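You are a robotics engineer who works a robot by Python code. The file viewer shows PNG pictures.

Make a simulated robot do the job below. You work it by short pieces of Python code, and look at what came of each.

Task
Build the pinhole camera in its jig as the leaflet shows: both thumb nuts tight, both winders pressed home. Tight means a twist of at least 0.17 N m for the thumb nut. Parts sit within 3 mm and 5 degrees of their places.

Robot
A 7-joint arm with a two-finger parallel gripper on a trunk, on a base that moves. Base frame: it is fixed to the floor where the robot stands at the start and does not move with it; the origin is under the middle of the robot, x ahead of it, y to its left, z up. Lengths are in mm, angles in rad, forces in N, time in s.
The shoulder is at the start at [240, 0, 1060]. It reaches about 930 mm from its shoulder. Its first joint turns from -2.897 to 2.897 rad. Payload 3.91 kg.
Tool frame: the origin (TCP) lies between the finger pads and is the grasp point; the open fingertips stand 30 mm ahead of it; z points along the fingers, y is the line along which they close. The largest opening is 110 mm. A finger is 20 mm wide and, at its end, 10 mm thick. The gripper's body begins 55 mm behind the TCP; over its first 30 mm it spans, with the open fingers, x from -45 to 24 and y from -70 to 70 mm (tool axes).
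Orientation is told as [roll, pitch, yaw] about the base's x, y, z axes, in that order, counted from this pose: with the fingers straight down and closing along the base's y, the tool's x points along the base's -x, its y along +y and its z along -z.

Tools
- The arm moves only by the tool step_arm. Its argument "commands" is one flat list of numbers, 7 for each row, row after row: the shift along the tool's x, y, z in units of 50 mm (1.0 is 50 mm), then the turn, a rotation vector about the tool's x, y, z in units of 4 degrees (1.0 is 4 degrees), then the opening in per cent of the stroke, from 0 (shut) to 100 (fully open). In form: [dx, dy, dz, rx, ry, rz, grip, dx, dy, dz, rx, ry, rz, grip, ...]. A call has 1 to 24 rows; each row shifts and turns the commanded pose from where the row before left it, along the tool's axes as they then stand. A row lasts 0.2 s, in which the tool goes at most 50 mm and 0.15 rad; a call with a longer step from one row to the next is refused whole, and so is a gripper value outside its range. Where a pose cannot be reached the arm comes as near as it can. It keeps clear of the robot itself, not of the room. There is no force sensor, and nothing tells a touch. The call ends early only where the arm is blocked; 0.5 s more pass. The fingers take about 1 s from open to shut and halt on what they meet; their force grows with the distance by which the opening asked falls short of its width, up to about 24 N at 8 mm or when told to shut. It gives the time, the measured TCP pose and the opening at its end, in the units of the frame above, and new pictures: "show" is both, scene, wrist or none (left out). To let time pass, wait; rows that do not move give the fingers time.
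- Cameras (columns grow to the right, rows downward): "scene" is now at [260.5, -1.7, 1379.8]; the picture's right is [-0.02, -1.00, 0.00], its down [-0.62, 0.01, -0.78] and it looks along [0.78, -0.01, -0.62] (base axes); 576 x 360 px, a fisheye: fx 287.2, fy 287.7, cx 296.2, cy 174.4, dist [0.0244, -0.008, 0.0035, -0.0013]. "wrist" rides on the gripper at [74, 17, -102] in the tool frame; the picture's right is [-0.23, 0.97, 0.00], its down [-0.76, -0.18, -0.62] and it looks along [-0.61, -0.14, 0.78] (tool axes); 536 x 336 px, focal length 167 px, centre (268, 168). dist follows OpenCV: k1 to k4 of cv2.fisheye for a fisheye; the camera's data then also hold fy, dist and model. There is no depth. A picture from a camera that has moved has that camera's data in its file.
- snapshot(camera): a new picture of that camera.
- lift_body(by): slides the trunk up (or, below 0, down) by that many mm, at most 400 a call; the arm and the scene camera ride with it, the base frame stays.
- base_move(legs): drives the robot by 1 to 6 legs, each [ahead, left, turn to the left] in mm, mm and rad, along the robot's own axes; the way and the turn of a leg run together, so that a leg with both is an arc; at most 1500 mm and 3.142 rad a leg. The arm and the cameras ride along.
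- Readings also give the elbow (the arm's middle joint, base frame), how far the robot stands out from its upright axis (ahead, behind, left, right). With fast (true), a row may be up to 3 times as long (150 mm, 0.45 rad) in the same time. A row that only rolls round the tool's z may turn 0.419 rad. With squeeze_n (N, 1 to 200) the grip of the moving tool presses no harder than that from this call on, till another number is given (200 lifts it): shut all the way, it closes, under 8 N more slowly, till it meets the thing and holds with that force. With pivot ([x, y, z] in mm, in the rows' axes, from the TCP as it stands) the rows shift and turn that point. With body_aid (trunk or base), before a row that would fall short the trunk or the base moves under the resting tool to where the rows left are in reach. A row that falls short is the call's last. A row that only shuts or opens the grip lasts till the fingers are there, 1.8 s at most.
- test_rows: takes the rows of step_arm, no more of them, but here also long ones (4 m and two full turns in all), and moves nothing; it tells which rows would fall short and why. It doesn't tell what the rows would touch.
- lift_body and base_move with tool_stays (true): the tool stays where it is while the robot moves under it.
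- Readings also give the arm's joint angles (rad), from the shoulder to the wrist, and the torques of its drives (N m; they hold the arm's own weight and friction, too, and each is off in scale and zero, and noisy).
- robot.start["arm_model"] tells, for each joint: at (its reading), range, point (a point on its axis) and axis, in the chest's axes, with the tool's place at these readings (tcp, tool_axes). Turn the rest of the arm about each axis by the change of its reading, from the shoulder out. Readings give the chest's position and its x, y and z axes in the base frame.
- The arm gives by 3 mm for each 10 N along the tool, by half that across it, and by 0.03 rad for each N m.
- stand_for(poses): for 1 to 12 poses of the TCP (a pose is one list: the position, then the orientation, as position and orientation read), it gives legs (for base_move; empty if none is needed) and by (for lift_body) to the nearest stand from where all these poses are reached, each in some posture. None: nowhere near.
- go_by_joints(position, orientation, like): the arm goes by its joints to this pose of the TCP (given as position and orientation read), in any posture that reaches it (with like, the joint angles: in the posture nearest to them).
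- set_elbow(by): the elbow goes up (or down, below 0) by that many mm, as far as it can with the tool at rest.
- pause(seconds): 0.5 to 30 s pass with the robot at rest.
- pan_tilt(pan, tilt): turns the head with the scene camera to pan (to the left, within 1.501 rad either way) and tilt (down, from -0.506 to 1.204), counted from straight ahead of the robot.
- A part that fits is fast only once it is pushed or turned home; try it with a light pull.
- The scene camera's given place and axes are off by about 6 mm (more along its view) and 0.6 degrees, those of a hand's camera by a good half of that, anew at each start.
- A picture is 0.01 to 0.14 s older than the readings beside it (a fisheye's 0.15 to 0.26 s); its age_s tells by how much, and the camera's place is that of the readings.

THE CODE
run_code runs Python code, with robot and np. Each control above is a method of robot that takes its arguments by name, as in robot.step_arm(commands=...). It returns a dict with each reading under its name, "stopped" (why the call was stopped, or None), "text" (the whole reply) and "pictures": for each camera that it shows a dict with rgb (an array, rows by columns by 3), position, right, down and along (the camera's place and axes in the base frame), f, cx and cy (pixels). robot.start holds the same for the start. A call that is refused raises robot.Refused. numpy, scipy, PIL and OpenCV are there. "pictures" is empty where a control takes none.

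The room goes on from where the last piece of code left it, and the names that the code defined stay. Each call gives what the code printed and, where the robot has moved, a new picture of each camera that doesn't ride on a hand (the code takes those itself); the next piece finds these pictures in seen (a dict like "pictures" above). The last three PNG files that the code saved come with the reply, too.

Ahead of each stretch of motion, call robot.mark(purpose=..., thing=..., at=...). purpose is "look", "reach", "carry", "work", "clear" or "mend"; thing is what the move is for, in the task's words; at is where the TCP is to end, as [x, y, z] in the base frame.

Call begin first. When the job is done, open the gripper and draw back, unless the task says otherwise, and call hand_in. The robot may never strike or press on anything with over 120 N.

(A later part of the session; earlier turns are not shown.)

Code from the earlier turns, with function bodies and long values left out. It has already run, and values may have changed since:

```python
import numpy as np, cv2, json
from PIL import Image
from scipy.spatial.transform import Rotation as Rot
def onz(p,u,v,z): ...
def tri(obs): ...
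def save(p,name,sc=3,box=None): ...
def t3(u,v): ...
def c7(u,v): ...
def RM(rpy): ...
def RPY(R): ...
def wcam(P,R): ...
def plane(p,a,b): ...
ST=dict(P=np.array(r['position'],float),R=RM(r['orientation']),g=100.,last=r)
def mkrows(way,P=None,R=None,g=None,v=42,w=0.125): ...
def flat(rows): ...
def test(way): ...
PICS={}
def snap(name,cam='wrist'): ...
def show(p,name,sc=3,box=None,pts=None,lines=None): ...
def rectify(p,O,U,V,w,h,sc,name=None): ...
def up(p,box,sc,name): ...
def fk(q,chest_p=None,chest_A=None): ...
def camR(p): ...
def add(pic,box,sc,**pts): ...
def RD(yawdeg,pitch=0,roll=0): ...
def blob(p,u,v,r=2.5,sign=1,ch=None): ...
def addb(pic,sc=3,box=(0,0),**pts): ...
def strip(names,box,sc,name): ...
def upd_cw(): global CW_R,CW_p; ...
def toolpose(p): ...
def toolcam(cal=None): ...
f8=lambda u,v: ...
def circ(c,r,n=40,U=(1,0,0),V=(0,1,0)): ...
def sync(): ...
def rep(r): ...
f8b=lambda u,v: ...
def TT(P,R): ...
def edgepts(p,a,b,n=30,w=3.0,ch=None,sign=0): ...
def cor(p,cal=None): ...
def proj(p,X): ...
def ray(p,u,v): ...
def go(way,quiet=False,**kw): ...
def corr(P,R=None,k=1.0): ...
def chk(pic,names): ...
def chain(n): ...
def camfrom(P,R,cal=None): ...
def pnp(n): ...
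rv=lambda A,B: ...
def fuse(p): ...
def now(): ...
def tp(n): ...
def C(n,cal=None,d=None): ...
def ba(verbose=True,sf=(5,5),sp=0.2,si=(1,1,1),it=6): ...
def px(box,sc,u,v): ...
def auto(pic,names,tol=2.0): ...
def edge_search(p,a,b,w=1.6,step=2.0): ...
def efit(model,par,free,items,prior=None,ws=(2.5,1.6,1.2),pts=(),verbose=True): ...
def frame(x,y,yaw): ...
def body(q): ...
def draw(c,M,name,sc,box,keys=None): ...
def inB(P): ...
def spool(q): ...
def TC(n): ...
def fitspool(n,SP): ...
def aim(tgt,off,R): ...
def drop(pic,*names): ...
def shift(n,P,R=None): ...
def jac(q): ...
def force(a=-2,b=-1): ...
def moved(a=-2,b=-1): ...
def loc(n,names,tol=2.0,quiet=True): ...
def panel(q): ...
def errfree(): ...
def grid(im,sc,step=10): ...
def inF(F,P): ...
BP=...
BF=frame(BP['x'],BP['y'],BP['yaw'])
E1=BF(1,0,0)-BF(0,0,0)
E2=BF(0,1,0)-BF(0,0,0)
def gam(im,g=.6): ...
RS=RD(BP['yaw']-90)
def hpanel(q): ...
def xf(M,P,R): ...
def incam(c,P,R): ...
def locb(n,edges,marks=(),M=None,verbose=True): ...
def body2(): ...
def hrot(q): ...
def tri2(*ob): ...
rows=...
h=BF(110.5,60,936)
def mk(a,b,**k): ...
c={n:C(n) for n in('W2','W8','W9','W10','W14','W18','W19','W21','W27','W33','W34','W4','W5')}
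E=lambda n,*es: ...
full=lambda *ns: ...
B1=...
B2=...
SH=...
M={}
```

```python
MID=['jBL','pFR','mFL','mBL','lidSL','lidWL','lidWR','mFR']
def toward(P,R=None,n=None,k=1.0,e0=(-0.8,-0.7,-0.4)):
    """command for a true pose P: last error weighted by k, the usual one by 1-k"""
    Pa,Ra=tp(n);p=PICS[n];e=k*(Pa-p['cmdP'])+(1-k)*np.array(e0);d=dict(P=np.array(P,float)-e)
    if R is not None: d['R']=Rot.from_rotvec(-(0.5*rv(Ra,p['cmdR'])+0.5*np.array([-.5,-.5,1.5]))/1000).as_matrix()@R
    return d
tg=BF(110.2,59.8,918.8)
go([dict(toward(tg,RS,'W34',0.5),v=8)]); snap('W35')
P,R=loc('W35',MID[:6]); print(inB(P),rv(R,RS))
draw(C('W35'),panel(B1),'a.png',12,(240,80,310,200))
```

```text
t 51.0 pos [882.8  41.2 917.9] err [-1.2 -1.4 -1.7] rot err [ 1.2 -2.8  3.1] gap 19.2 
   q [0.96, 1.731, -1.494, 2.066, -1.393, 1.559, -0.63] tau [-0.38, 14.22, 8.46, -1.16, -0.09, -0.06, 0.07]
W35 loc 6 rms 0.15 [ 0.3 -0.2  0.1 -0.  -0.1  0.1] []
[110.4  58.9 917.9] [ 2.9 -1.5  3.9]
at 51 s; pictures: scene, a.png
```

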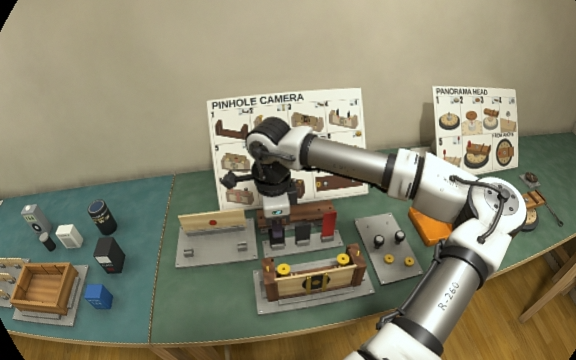

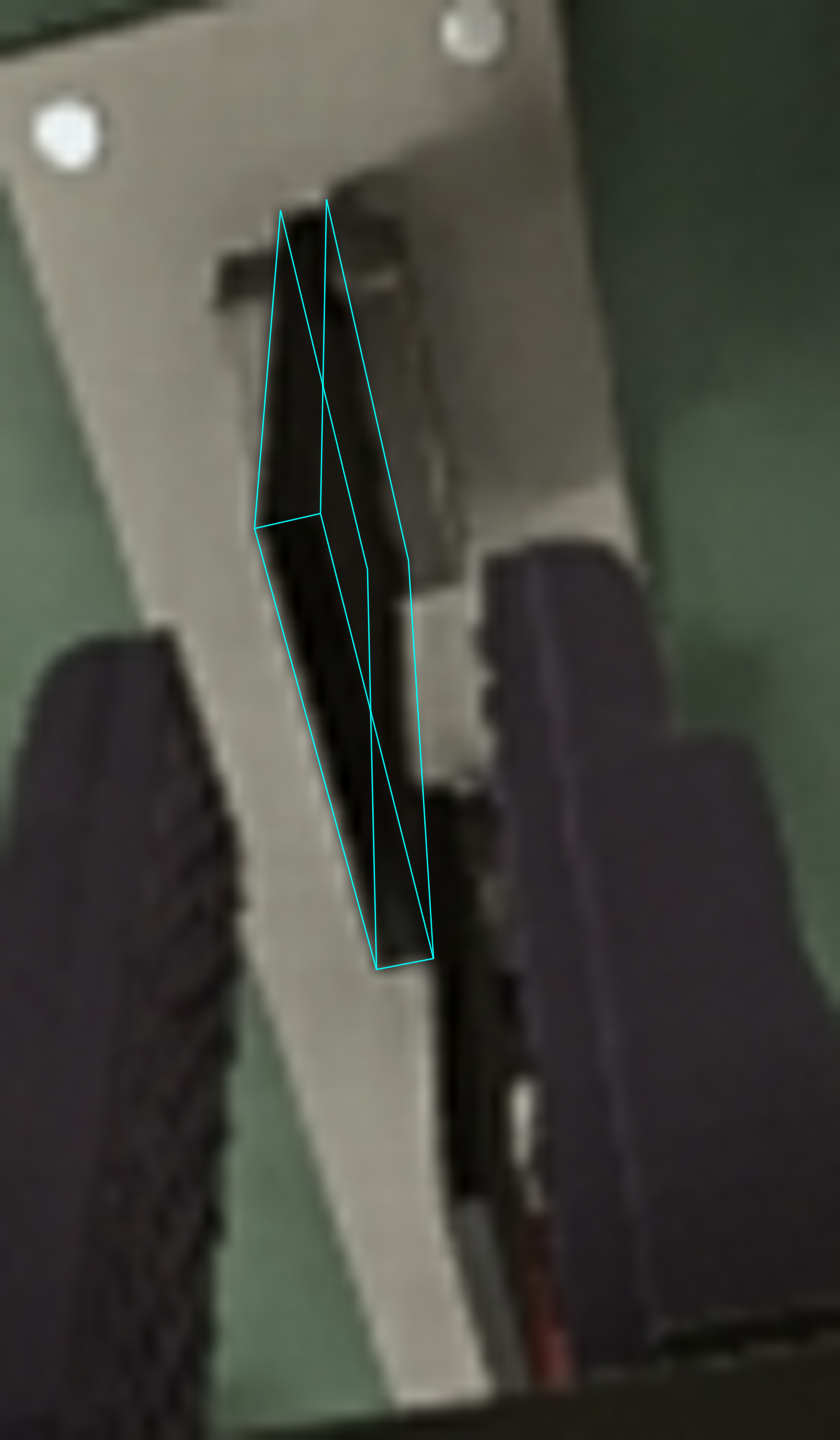

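```python
go([dict(P=ST['P']+0.5*E2+[0,0,1.0],n=1),dict(g=0,n=1)]); snap('W36')
P,R=loc('W36',MID[:6]); print(inB(P),rv(R,RS)); print('top in tool',R.T@(np.array([B1['x'],B1['y'],895.5])-P), R.T@rv(RS,R))
draw(C('W36'),panel(B1),'a.png',12,(240,80,310,200))
```

```text
t 51.9 pos [882.4  41.8 919.9] err [-1.5 -1.2 -0.7] rot err [ 1.  -3.5  2.6] gap 3.2 
   q [0.958, 1.735, -1.491, 2.066, -1.389, 1.56, -0.627] tau [-0.5, 14.25, 8.26, -1.53, -0.11, 0.0, 0.02]
W36 loc 6 rms 0.09 [ 0.3  0.3 -0.2  0.1 -0.1  0.2] []
[110.2  60.1 919.7] [ 2.8 -2.2  3.5]
top in tool [-0.3  0.  24.2] [ 2.6 -2.4  3.5]
at 52 s; pictures: scene, a.png
```

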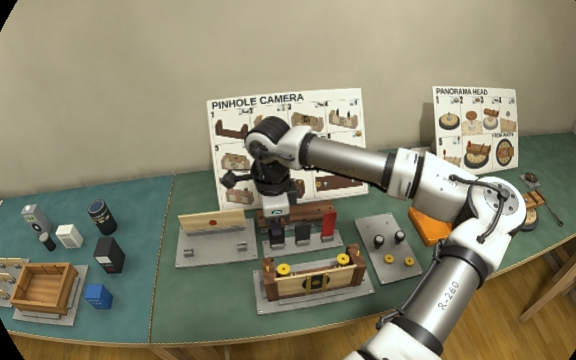

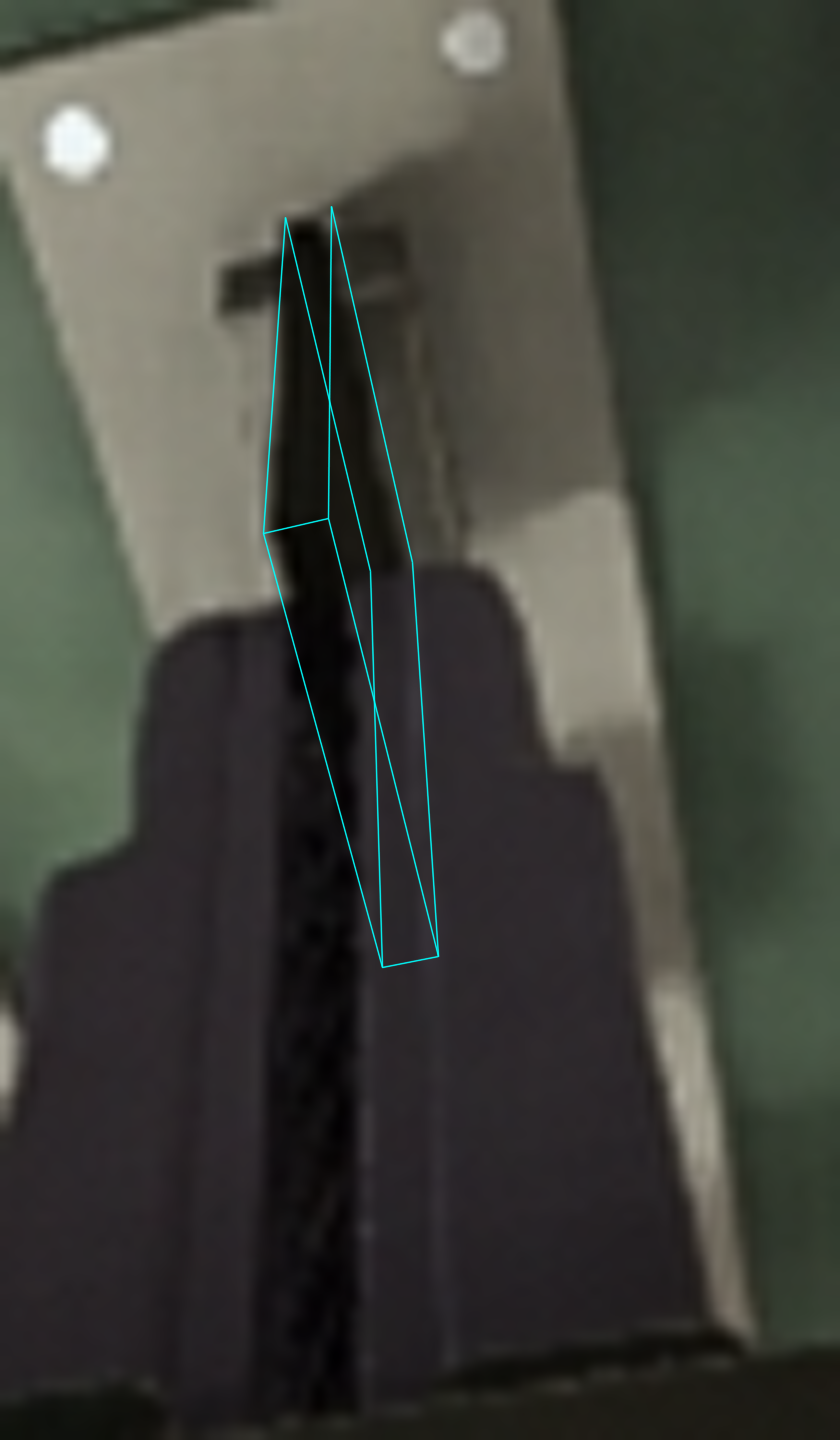

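```python
RB=RD(BP['yaw']); HB=dict(x=-0.3,y=0,z=24.2,rx=0,ry=-2.4,rz=0,t=4,L=35.4,H=67.5)
robot.mark(purpose='carry',thing='baffle',at=[775,6,934])
Pc=ST['P'].copy(); h=BF(-1,43,1006)
way=[dict(P=Pc+[0,0,15],v=15),dict(P=Pc+[0,0,55],R=RD(-72)),dict(P=BF(75,54,1008),R=RD(-50)),dict(P=h+[2,0,8],R=RD(6)),dict(P=h+[0.8,0.7,2],R=RB,n=1),dict(P=h+[0.8,0.7,0],n=1)]
go(way); snap('W37'); snap('S37','scene')
show(PICS['W37'],'a.png',6,(130,0,400,200)); show(PICS['S37'],'b.png',8,(245,210,385,320))
```

```text
t 55.6 pos [ 775.7    5.7 1003.2] err [-1.1 -1.2 -2.8] rot err [2.7 1.  3.1] gap 2.9 
   q [1.203, 1.756, -1.175, 2.332, -1.159, 1.717, -2.114] tau [-0.71, 11.7, 6.7, -2.75, -0.17, -0.08, 0.08]
at 56 s; pictures: scene, a.png, b.png
```

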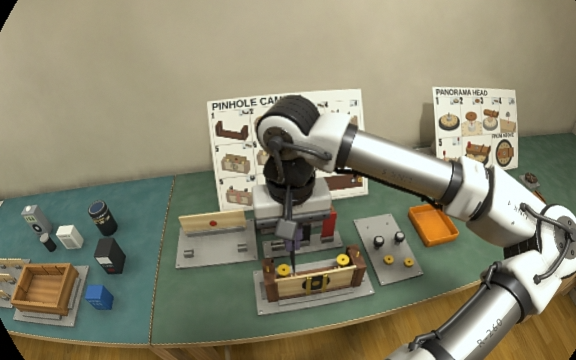

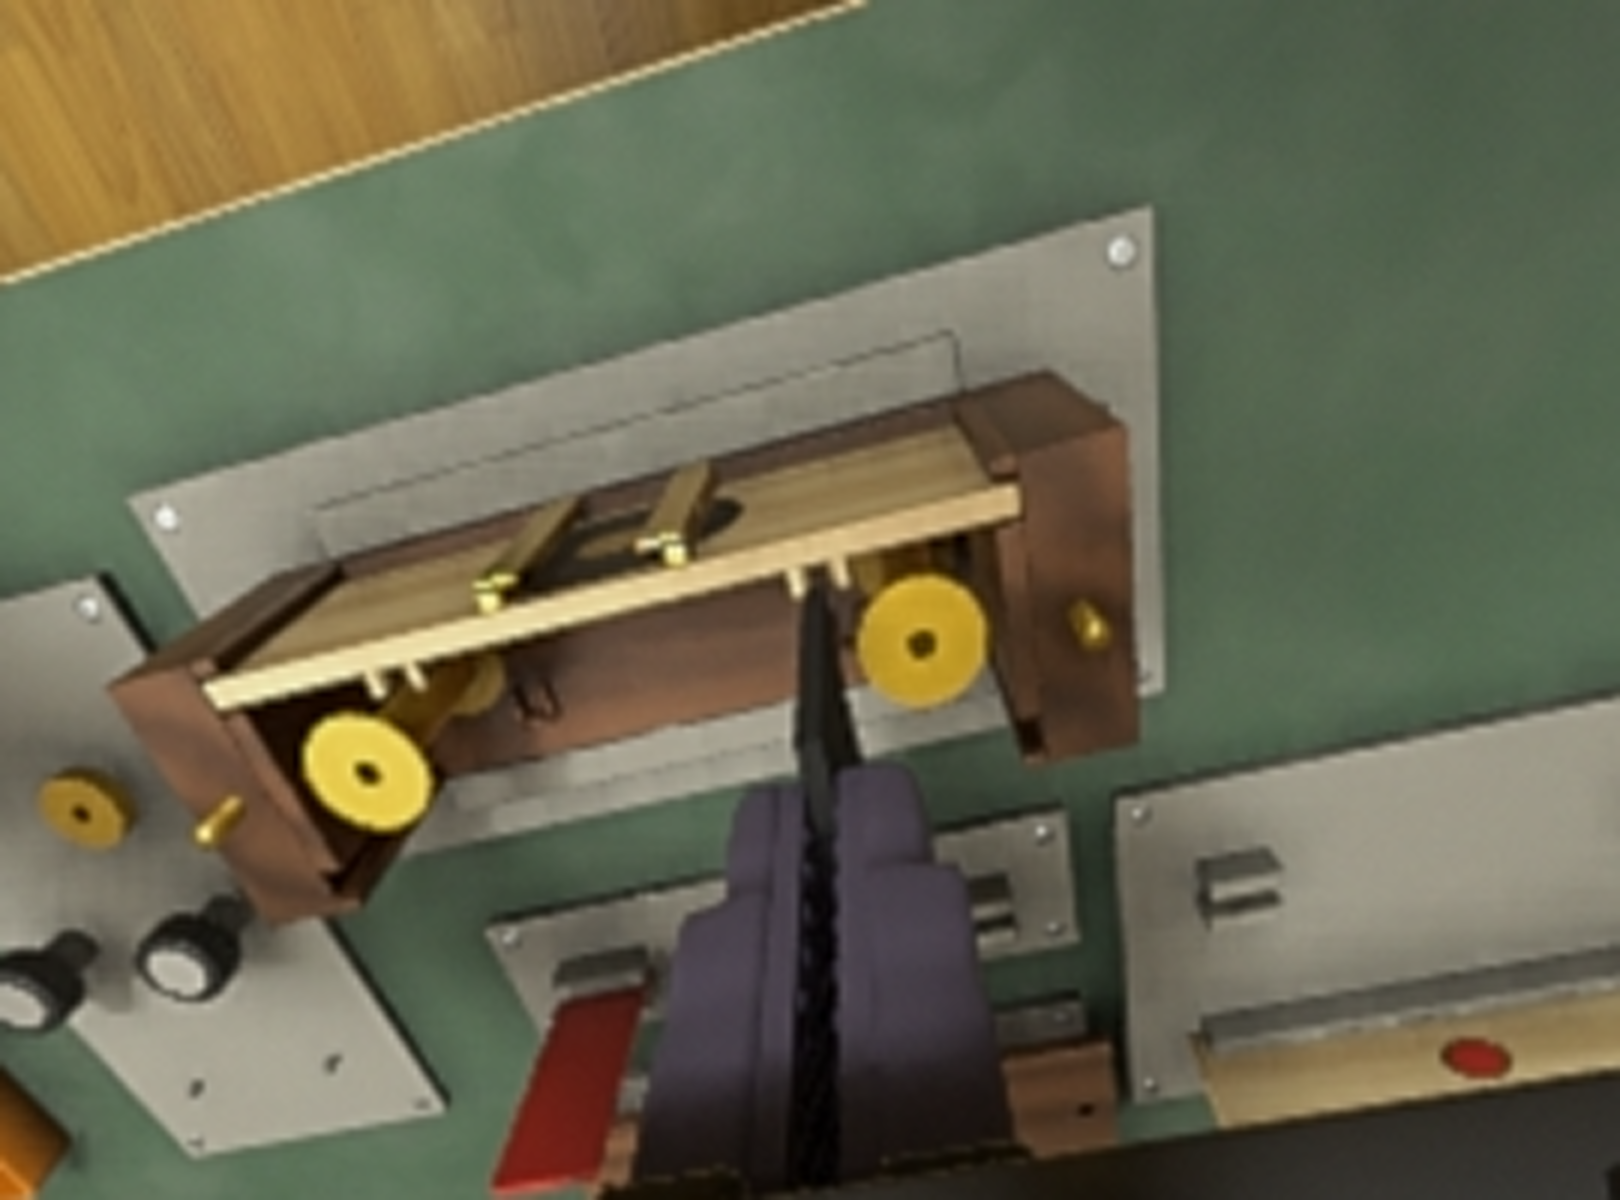

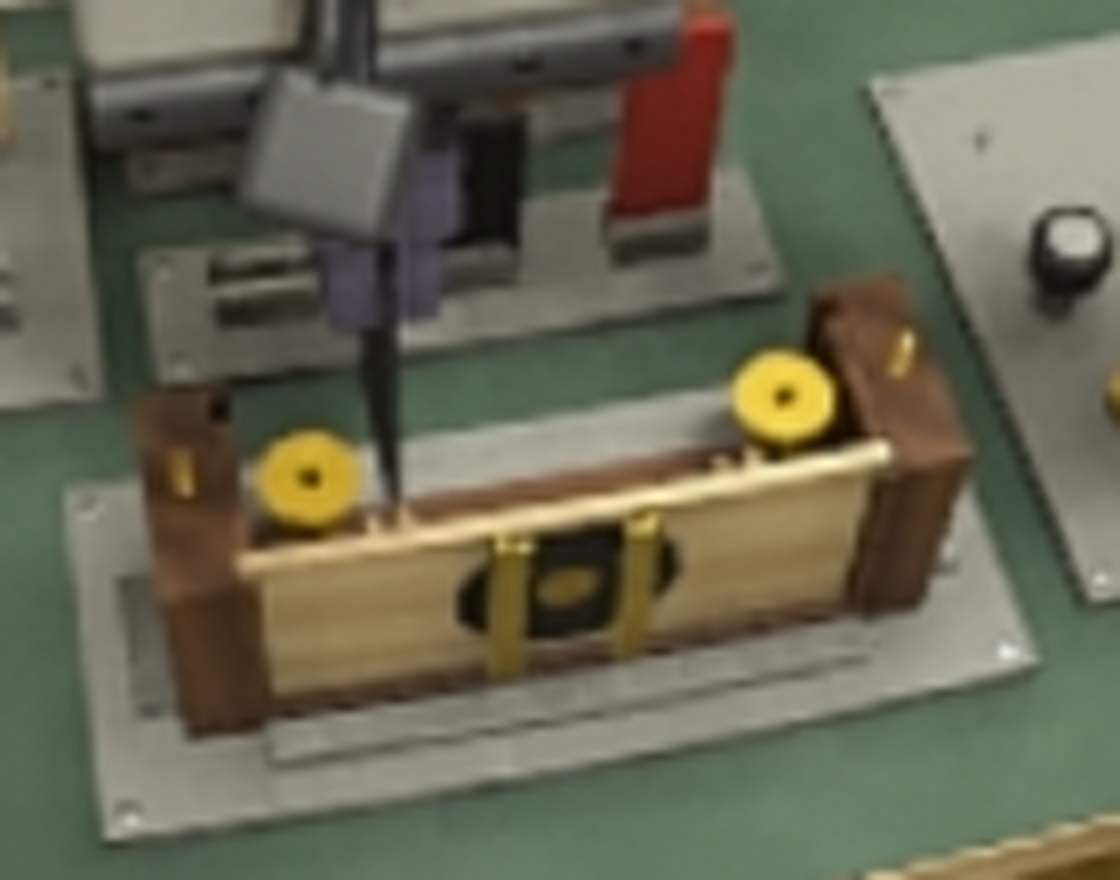

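```python
EN=[('Louter',.1,.9),('LBside',.1,.9),('LFside',.3,.9),('Router',.05,.4),('Router',.75,.95),('RBside',.2,.9),('RFside',.3,.9),('LFvo',.3,.9),('RFvo',.2,.9),('RBvi',.3,.9)]
P,R=locb('W37',EN,['jFL','jFR','trFL','nutL','mFR'],M=body2()); print(inB(P),rv(R,RB))
HEB=[('vLF',.1,.9),('vLB',.1,.45),('botB',.2,.9),('topF',.02,.2)]
q=efit(hpanel,HB,['x','y','rx','ry','rz'],[(TC('W37'),*e) for e in HEB],prior=dict(x=.5,y=.4,rx=15,ry=3,rz=8),ws=(1.8,1.2))
Mh=xf(hpanel(q),P,R); print({k:inB(Mh[k]) for k in('footL','footR','top')})
def mkF(a,b,**k): P=BF(a,b,0); return dict(dict(x=P[0],y=P[1],yaw=9.85,t=4.9,L=161.5,zt=906.2,H=67.5,lean=0),**k)
locb('W33',[('RBside',.1,.6),('LFside',.05,.5),('LBside',.02,.15),('Router',.05,.15),('RBvi',.3,.9),('Linner',.25,.7)],['jFR','mFR','jBR'],M=body2())
FQ=efit(panel,mkF(-22.6,0),['x','y','yaw','zt'],[(C('W37'),*e) for e in(('topF',.03,.3),('topF',.7,.97),('topB',.3,.7),('topB',.82,.97),('endL',.1,.9),('endR',.1,.9))]+[(C('W33'),*e) for e in(('topF',.08,.3),('topF',.7,.9),('topB',.06,.2),('topB',.85,.97),('endL',.1,.9),('endR',.1,.9))],ws=(1.6,1.1)); print(inB([FQ['x'],FQ['y'],FQ['zt']]))
draw(C('W37'),Mh,'a.png',14,(240,75,300,145))
Image.fromarray(grid(gam(rectify(C('W37'),BF(-35,-60,BP['zt']),E2,E1,120,30,13),.8),13,5)).save('c.png')
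```

```text
{'x': (0.94, 0.16), 'y': (-0.31, 0.19), 'z': (0.7, 0.22), 'a': (-0.07, 1.06), 'b': (0.5, 1.24), 'c': (-0.36, 0.72)}
[] [('jFL', [0.6, -0.8]), ('jFR', [0.0, -0.6])]
[  -0.5   42.1 1003.9] [2.6 1.5 2.8]
{'x': (-0.53, 0.45), 'y': (-0.21, 0.21), 'rx': (1.61, 3.82), 'ry': (-2.83, 3.02), 'rz': (9.99, 10.69)}
[] []
{'footL': array([-17.6,  42.1, 912.1]), 'footR': array([ 17.8,  41.9, 912.2]), 'top': array([ -0. ,  41.9, 979.7])}
{'x': (0.66, 0.12), 'y': (0.67, 0.11), 'z': (-1.47, 0.41), 'a': (0.2, 1.16), 'b': (-0.23, 1.18), 'c': (-1.77, 0.95)}
[('Router', 2, 1.06)] []
{'x': (762.28, 0.06), 'y': (-39.25, 0.11), 'yaw': (9.72, 0.06), 'zt': (905.15, 0.3)}
[('topB', 9, -0.31), ('endL', 2, 0.77), ('endR', 2, 0.36), ('endR', 2, -0.49)] []
[-22.3   0.5 905.1]
at 56 s; pictures: a.png, c.png
```

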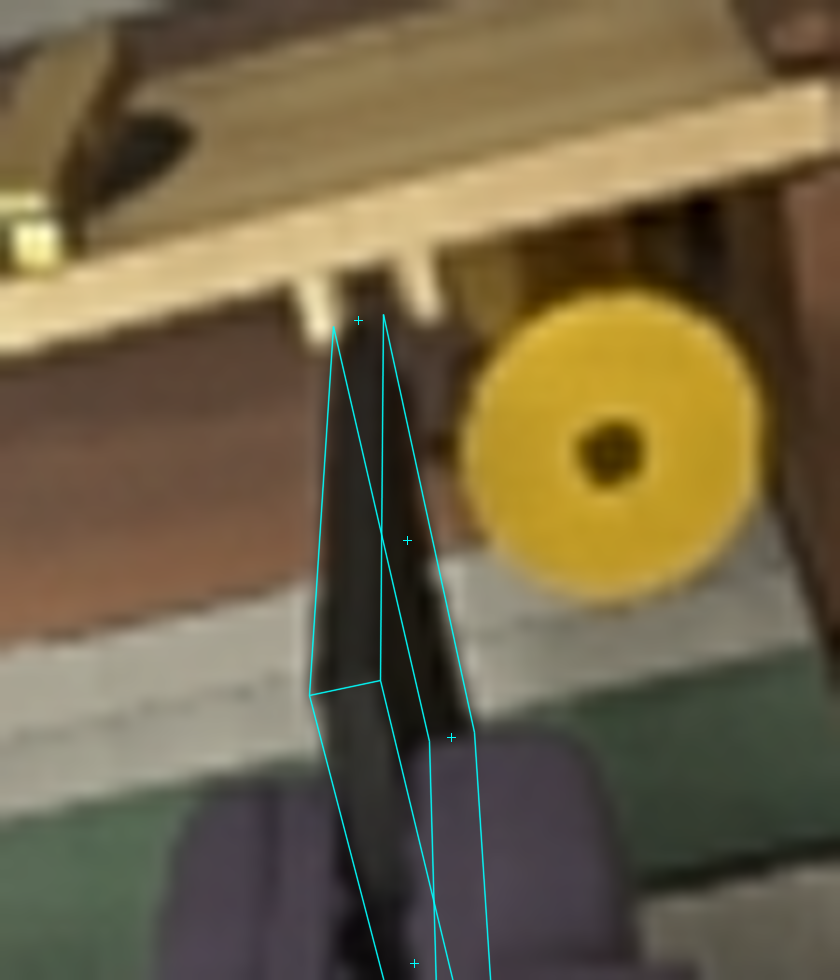

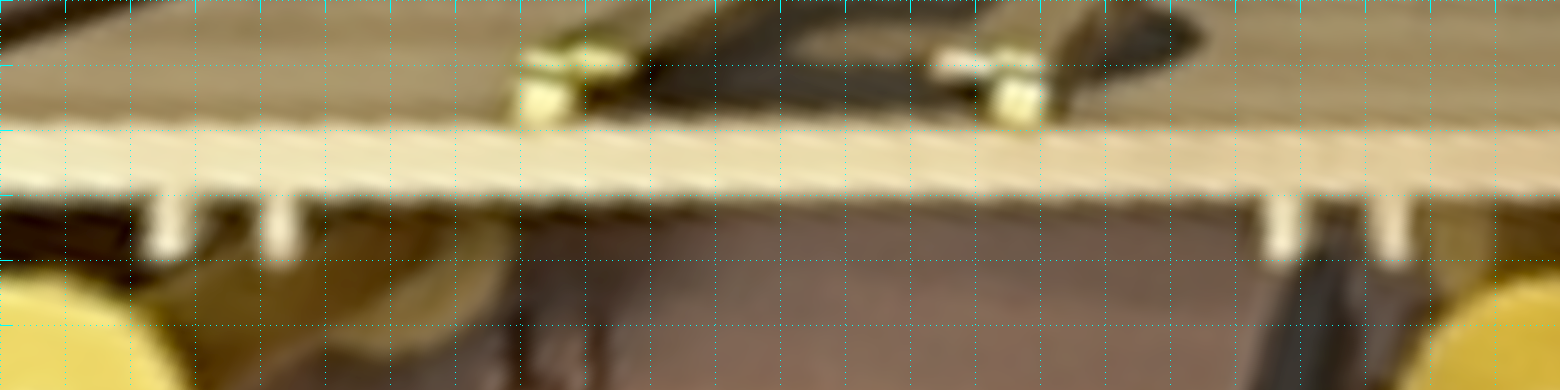

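```python
HB=dict(q,rz=3); RT=RB@hrot(HB).T; FOOT=hpanel(HB)['foot']
w_=toward(aim(BF(-1.1,42.85,908.3),FOOT,RT),RT,'W37',0.7); w_['P'][2]=ST['P'][2]-4.3; w_['n']=2
go([w_]); snap('W38')
def bstate(n,EN=EN,marks=('jFL','jFR','trFL','nutL','mFR')):
    P,R=locb(n,EN,marks,M=body2(),verbose=False); Mh=xf(hpanel(HB),P,R); print(PICS[n]['d'],{k:inB(Mh[k]) for k in('footL','footR','top')},'tip z',P[2]-29.8,rv(R,RT)); return Mh
Mh=bstate('W38'); draw(C('W38'),Mh,'a.png',14,(240,75,300,145))
```

```text
t 56.4 pos [774.6   6.1 998.7] err [-1.2 -1.4 -3. ] rot err [ 3.1 -0.8  0.1] gap 2.9 
   q [1.204, 1.751, -1.183, 2.34, -1.166, 1.712, -2.108] tau [-0.3, 11.48, 7.02, -2.89, -0.15, -0.09, 0.07]
[ 0.9 -0.5  1.  -0.5  0.5  0.3] {'footL': array([-18.7,  42.4, 908. ]), 'footR': array([ 16.7,  42.3, 908. ]), 'top': array([ -1.1,  42.3, 975.5])} tip z 969.9237598051345 [ 1.5 -0.8 -1.7]
at 56 s; pictures: scene, a.png
```

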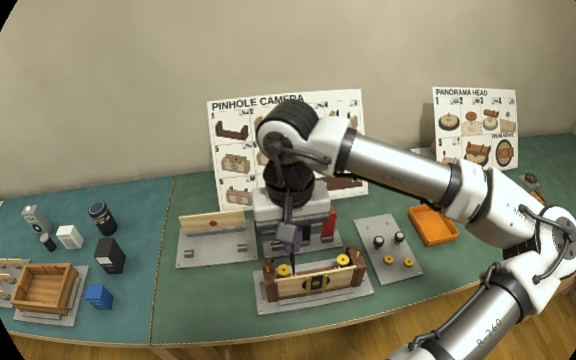

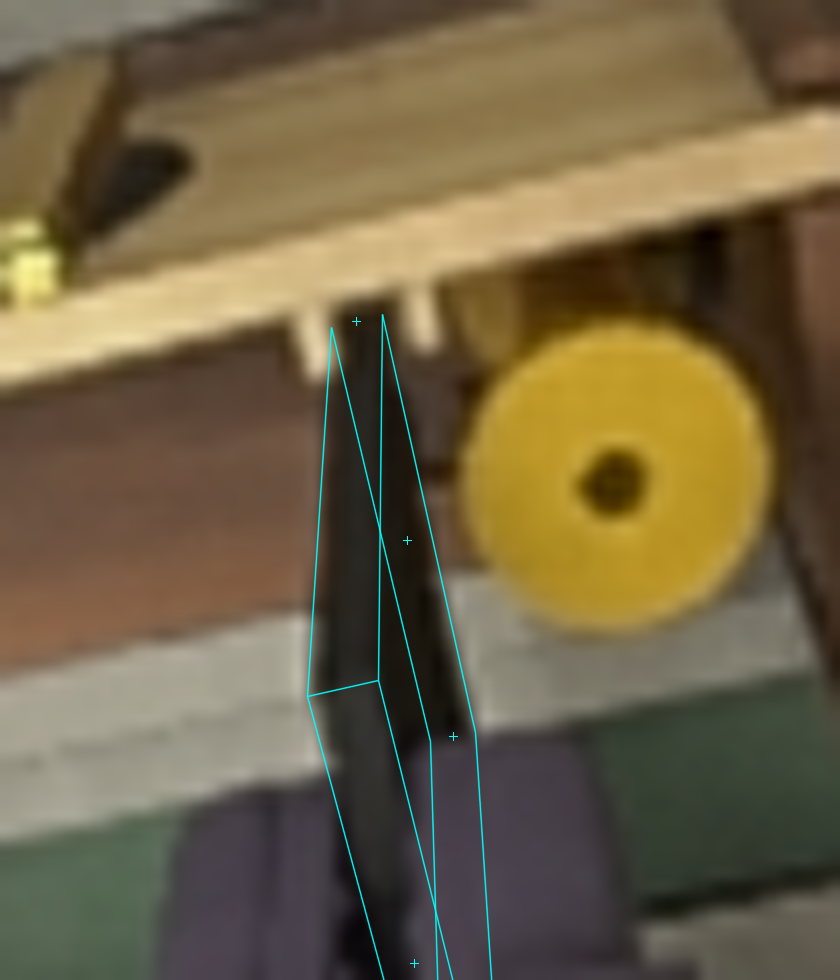

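```python
go([dict(P=ST['P']+0.45*E2-[0,0,1],n=1),dict(P=ST['P']+0.45*E2-[0,0,10],v=3)]); moved(); snap('W39'); Mh=bstate('W39')
def same(a,b,box):
    x0,y0,x1,y1=box;A=np.asarray(PICS[a]['rgb'])[y0:y1,x0:x1].mean(2).astype(np.float32);B=np.asarray(PICS[b]['rgb'])[y0:y1,x0:x1].mean(2).astype(np.float32);return np.abs(A-B).mean()
draw(C('W39'),Mh,'a.png',14,(240,75,300,145))
q=efit(hpanel,HB,['x','y','rx','ry','rz'],[(TC('W39'),*e) for e in HEB],prior=dict(x=.5,y=.4,rx=15,ry=20,rz=8),ws=(1.8,1.2))
```

```text
t 57.5 pos [774.3   6.6 989.8] err [-1.5 -1.3 -1.9] rot err [ 3.3 -2.3  0.1] gap 2.9 
   q [1.204, 1.74, -1.204, 2.353, -1.189, 1.7, -2.103] tau [-0.23, 11.4, 6.69, -2.69, -0.12, -0.05, 0.06]
   asked [ -0.    0.5 -10. ] went [-0.   0.8 -9. ] [-0.3  0.6 -8.9] force [-0.3 -0.1 -1.1] [0.01, -0.01, 0.01]
[ 0.9 -0.3  1.1 -0.7  0.5  0.4] {'footL': array([-18.8,  43.2, 899.1]), 'footR': array([ 16.6,  43.2, 899.2]), 'top': array([ -1.3,  43.1, 966.6])} tip z 961.0412234674875 [ 1.6 -2.4 -1.6]
{'x': (-0.5, 0.42), 'y': (-0.14, 0.18), 'rx': (3.27, 3.57), 'ry': (-3.98, 15.66), 'rz': (7.05, 7.95)}
[('vLB', 1, -1.06)] []
at 58 s; pictures: scene, a.png
```

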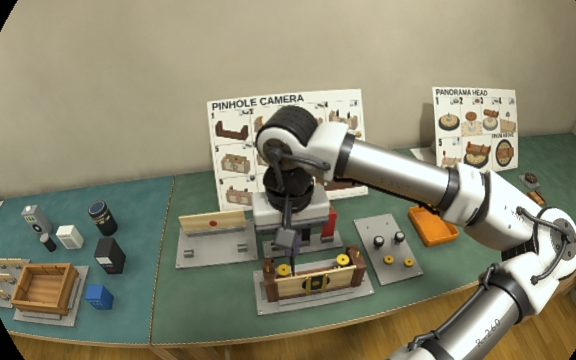

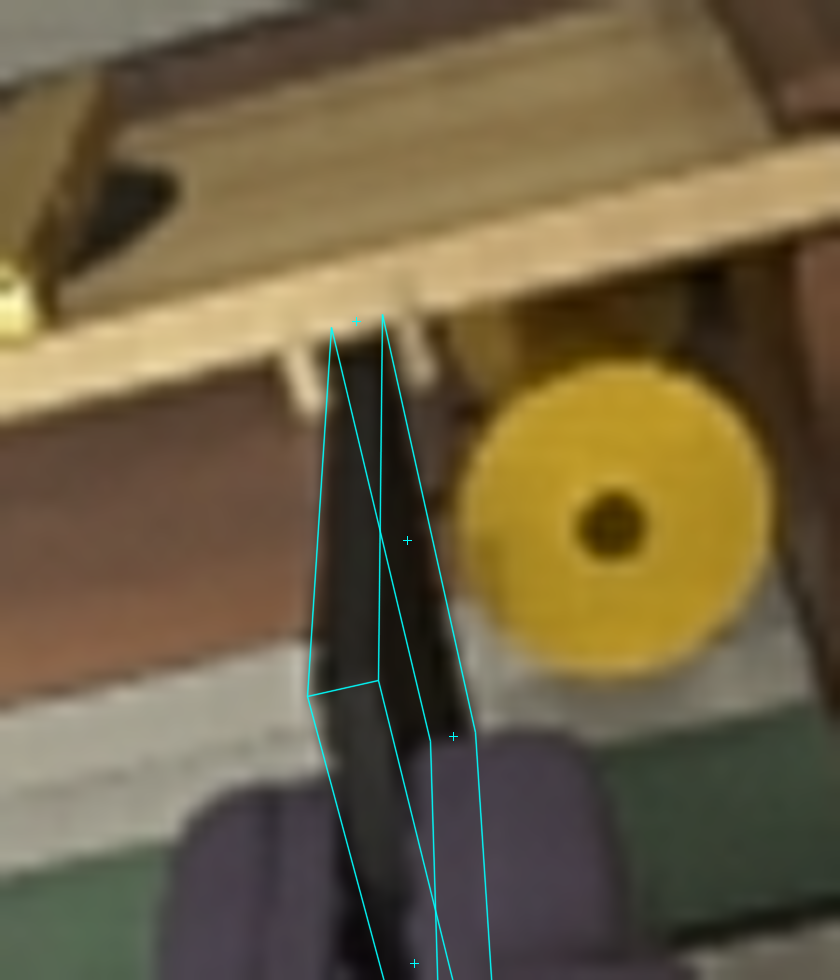

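```python
d=-0.5*E1-0.2*E2
go([dict(P=ST['P']+d*.8-[0,0,45],v=9),dict(P=ST['P']+d-[0,0,51],v=3)]); moved(); snap('W40')
Mh=bstate('W40',[('Louter',.1,.9),('LFside',.3,.9),('Router',.05,.4),('RFside',.3,.9),('RFvo',.2,.9)]+[('Rsp%d'%i,0,1) for i in range(0,24,3)],('jFL','jFR','trFL'))
draw(C('W40'),Mh,'a.png',6,(130,0,400,200))
```

```text
t 59.6 pos [774.6   6.5 938.6] err [-0.7 -1.1 -2.1] rot err [ 3.7 -0.8 -0.6] gap 2.9 
   q [1.213, 1.689, -1.344, 2.403, -1.319, 1.632, -2.096] tau [-0.08, 11.55, 6.77, -1.67, -0.14, -0.04, 0.01]
   asked [ -0.5  -0.2 -51. ] went [ -0.1  -0.7 -52. ] [  0.3  -0.2 -51.2] force [-2.6  0.3 -0.5] [0.0, -0.53, 0.05]
[ 0.9 -0.7  1.6  0.4  1.1  0.8] {'footL': array([-18.8,  42.8, 848.4]), 'footR': array([ 16.6,  42.7, 848.5]), 'top': array([ -1.2,  42.6, 915.9])} tip z 910.3475115697343 [ 3.  -0.2 -2. ]
at 60 s; pictures: scene, a.png
```

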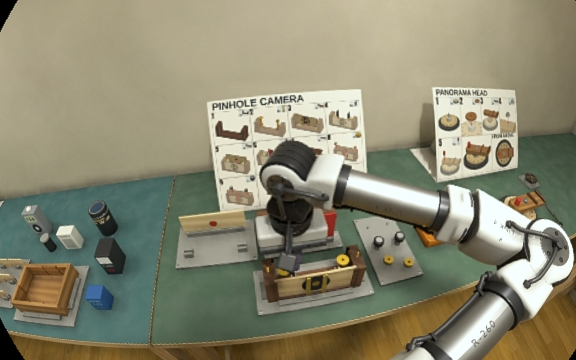

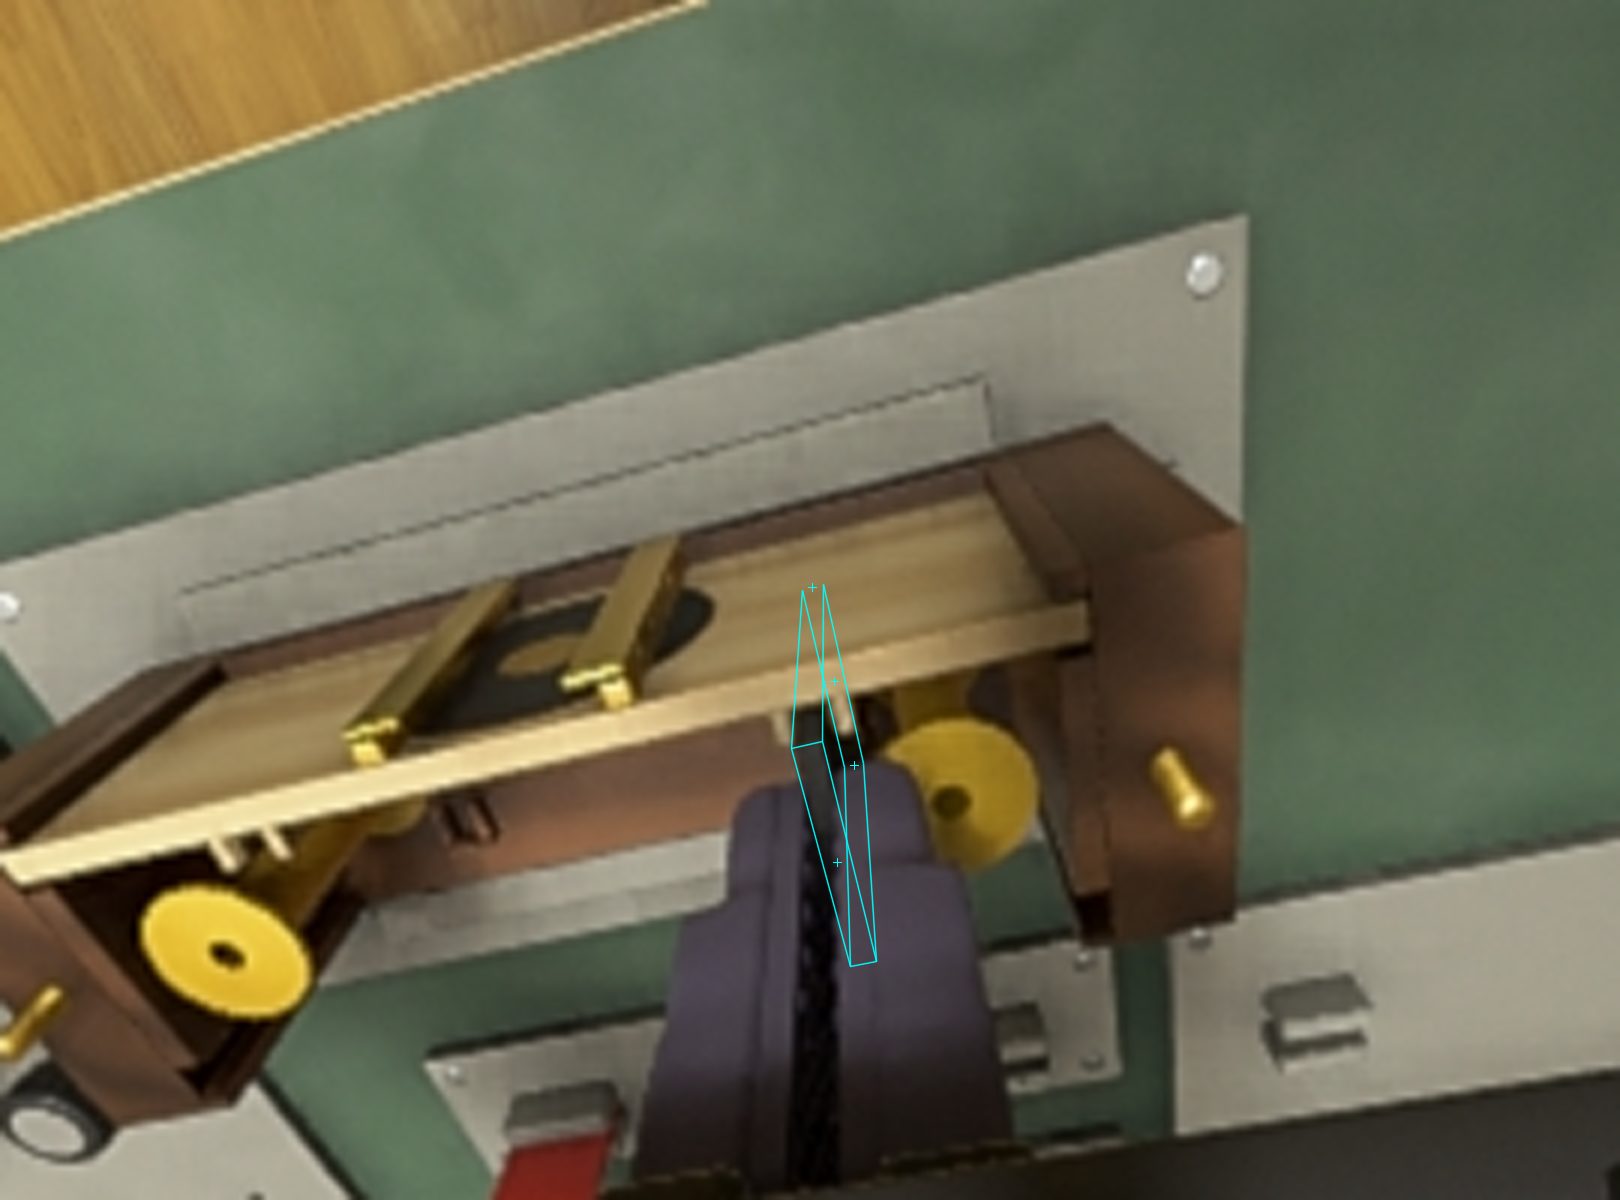

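```python
d=-0.75*E1+0.1*E2
go([dict(P=ST['P']+d-[0,0,1],n=1),dict(P=ST['P']+d-[0,0,6],v=1.7)]); moved(); snap('W41')
EN2=[('Louter',.1,.9),('LFside',.3,.9),('Router',.05,.3),('RFside',.3,.9),('RFvo',.2,.9)]+[('Rsp%d'%i,0,1) for i in range(0,24,3)]
Mh=bstate('W41',EN2,('jFL','trFL'))
draw(C('W41'),Mh,'a.png',12,(235,85,320,165))
```

```text
t 60.8 pos [773.3   6.5 932.3] err [-1.3 -1.1 -2.4] rot err [ 3.9  0.5 -0.2] gap 2.9 
   q [1.213, 1.682, -1.36, 2.41, -1.335, 1.625, -2.093] tau [-0.43, 11.7, 6.66, -1.47, -0.11, -0.03, 0.07]
   asked [-0.8  0.1 -6. ] went [-0.8  0.7 -6. ] [-1.3  0.2 -6.3] force [-0.   1.1 -0.2] [-0.21, -0.01, -0.06]
[ 1.3 -0.6  2.   1.3  0.6  0.4] {'footL': array([-19.7,  43.2, 842.6]), 'footR': array([ 15.7,  43.1, 842.6]), 'top': array([ -2. ,  42.9, 910.1])} tip z 904.4930587174362 [ 4.1  0.6 -2. ]
at 61 s; pictures: scene, a.png
```

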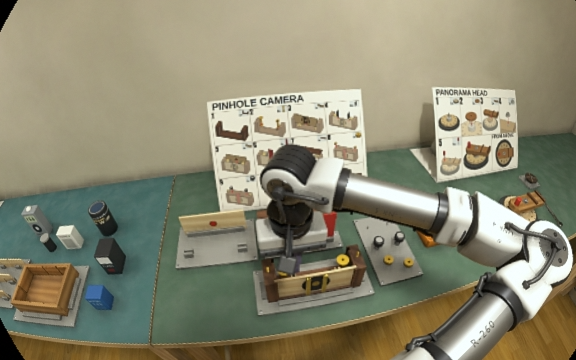

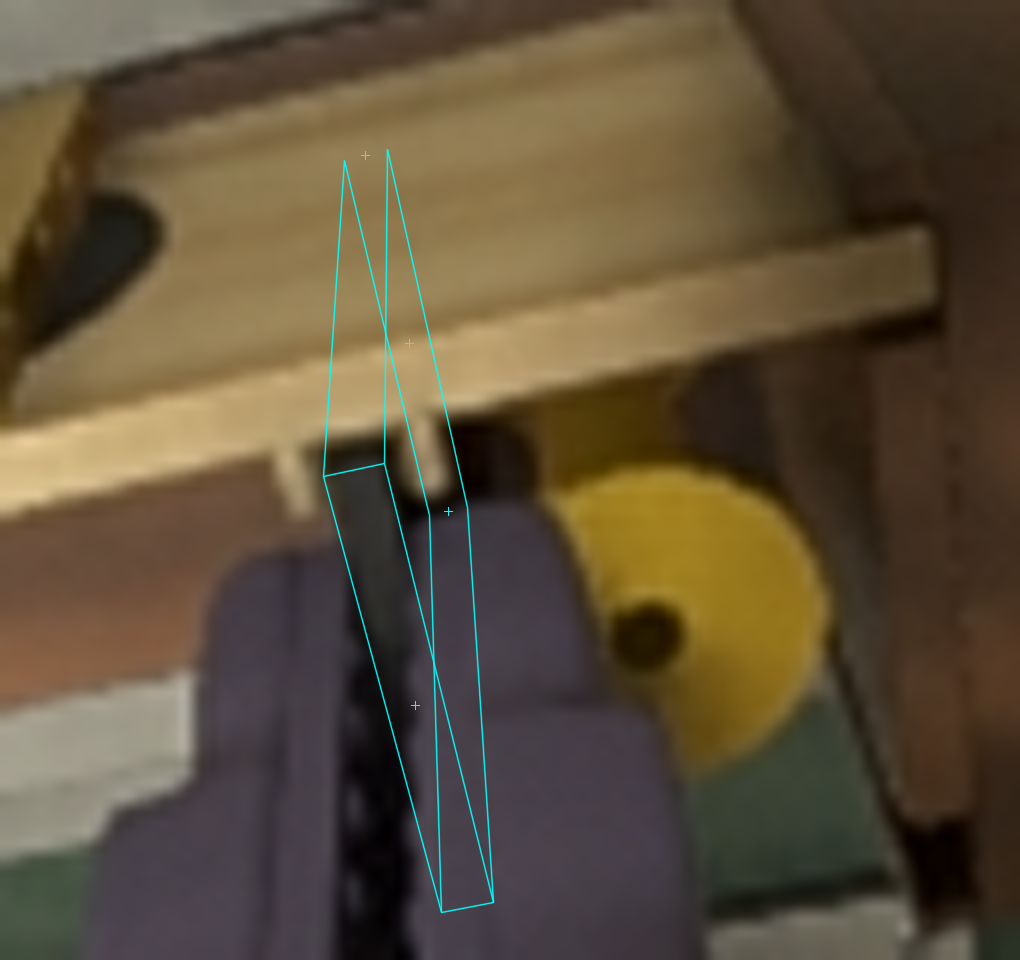

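```python
robot.mark(purpose='clear',thing='baffle',at=[774,6,960])
go([dict(g=7.5,n=1),dict(n=1)]); snap('W42')
P,R=locb('W42',EN2,('jFL','trFL'),M=body2(),verbose=False)
def seatB(s): P=BF(-1.9,s*42.9,0); return dict(x=P[0],y=P[1],yaw=BP['yaw']+90,t=4,L=35.4,zt=905.5,H=67.5,lean=0)
draw(C('W42'),panel(seatB(1)),'a.png',12,(235,85,320,165),keys=['top','end'])
```

```text
t 61.8 pos [773.4   6.5 932.3] err [-1.1 -1.1 -2.4] rot err [ 3.6 -1.  -0.2] gap 7.8 
   q [1.213, 1.682, -1.36, 2.41, -1.337, 1.625, -2.093] tau [-0.6, 12.14, 6.94, -1.95, -0.1, 0.0, 0.04]
at 62 s; pictures: scene, a.png
```

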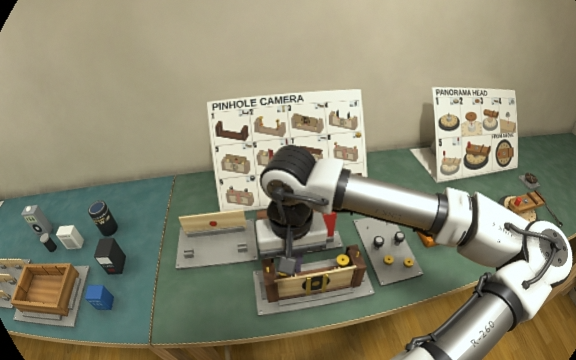

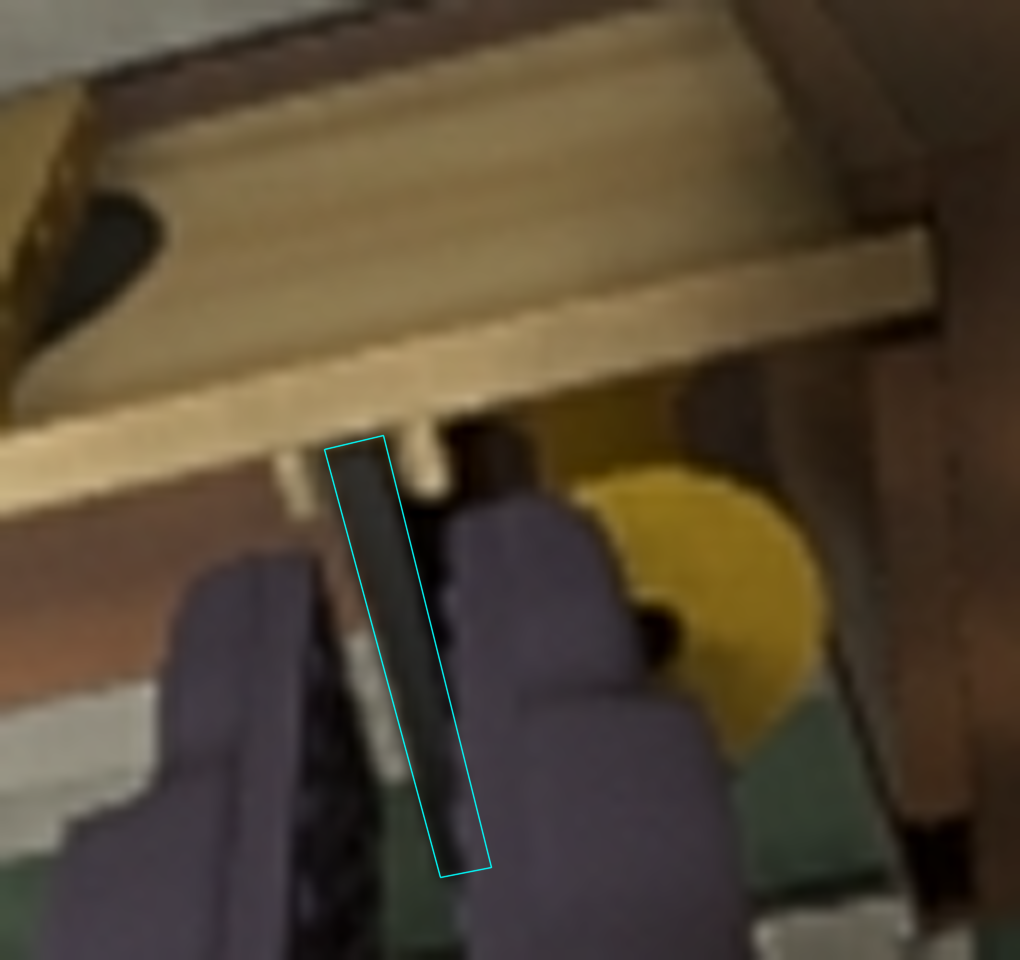

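```python
Pc=ST['P'].copy()
go([dict(P=Pc+[0,0,8],v=8),dict(P=Pc+[0,0,32])],quiet=True); snap('W43')
robot.mark(purpose='reach',thing='baffle',at=[893,-17,919])
h=BF(110.1,0,936)
go([dict(P=BF(100,4,955),R=RD(-74),g=18),dict(P=h+[0.8,0.9,6],R=RS,n=2),dict(P=h+[1.0,1.0,0],n=1)]); snap('W44')
P,R=loc('W44',['mFL','mBL','lidSL','lidWL','lidWR','mFR','lidSR']); print(inB(P),rv(R,RS))
B2=efit(panel,dict(B2,yaw=10,t=4),['x','y','yaw','zt'],[(C('W44'),*e) for e in(('topF',.1,.9),('endR',.1,.6),('vLF',.3,.95),('vLB',.2,.5))]+E('W27',('vLB',.4,.9),('vRF',.3,.9))+E('W14',('vLB',.5,.95),('vRF',.4,.95),*full('topB'))+E('W2',*full('topB'),('vLF',.4,.9),('vRF',.4,.9)),prior=dict(yaw=.5,zt=.3),ws=(1.6,1.2)); print(inB([B2['x'],B2['y'],B2['zt']]))
draw(C('W44'),panel(B2),'a.png',10,(230,60,330,200))
locb('W43',EN,('jFL','jFR','trFL'),M=body2(),verbose=False); draw(C('W43'),panel(seatB(1)),'b.png',12,(235,70,320,150),keys=['top','end'])
```

```text
t 65.9 pos [892.6 -16.3 933.9] err [-1.2 -0.2 -2.1] rot err [-3.3  2.   2.7] gap 19.9 
   q [1.084, 1.866, -1.539, 2.026, -1.292, 1.473, -0.808] tau [-0.43, 14.19, 8.39, -2.14, -0.17, -0.08, 0.02]
W44 loc 6 rms 0.15 [ 0.1  0.1 -0.4  0.1 -0.2  0. ] []
[110.2   0.9 933.5] [-3.2  1.8  2.7]
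{'x': (892.92, 0.09), 'y': (-17.11, 0.1), 'yaw': (10.1, 0.29), 'zt': (895.53, 0.24)}
[('vLB', 1, -0.53), ('vLB', 8, 0.42), ('vLF', 4, -0.72)] []
[110.2  -0.  895.5]
at 66 s; pictures: scene, a.png, b.png
```

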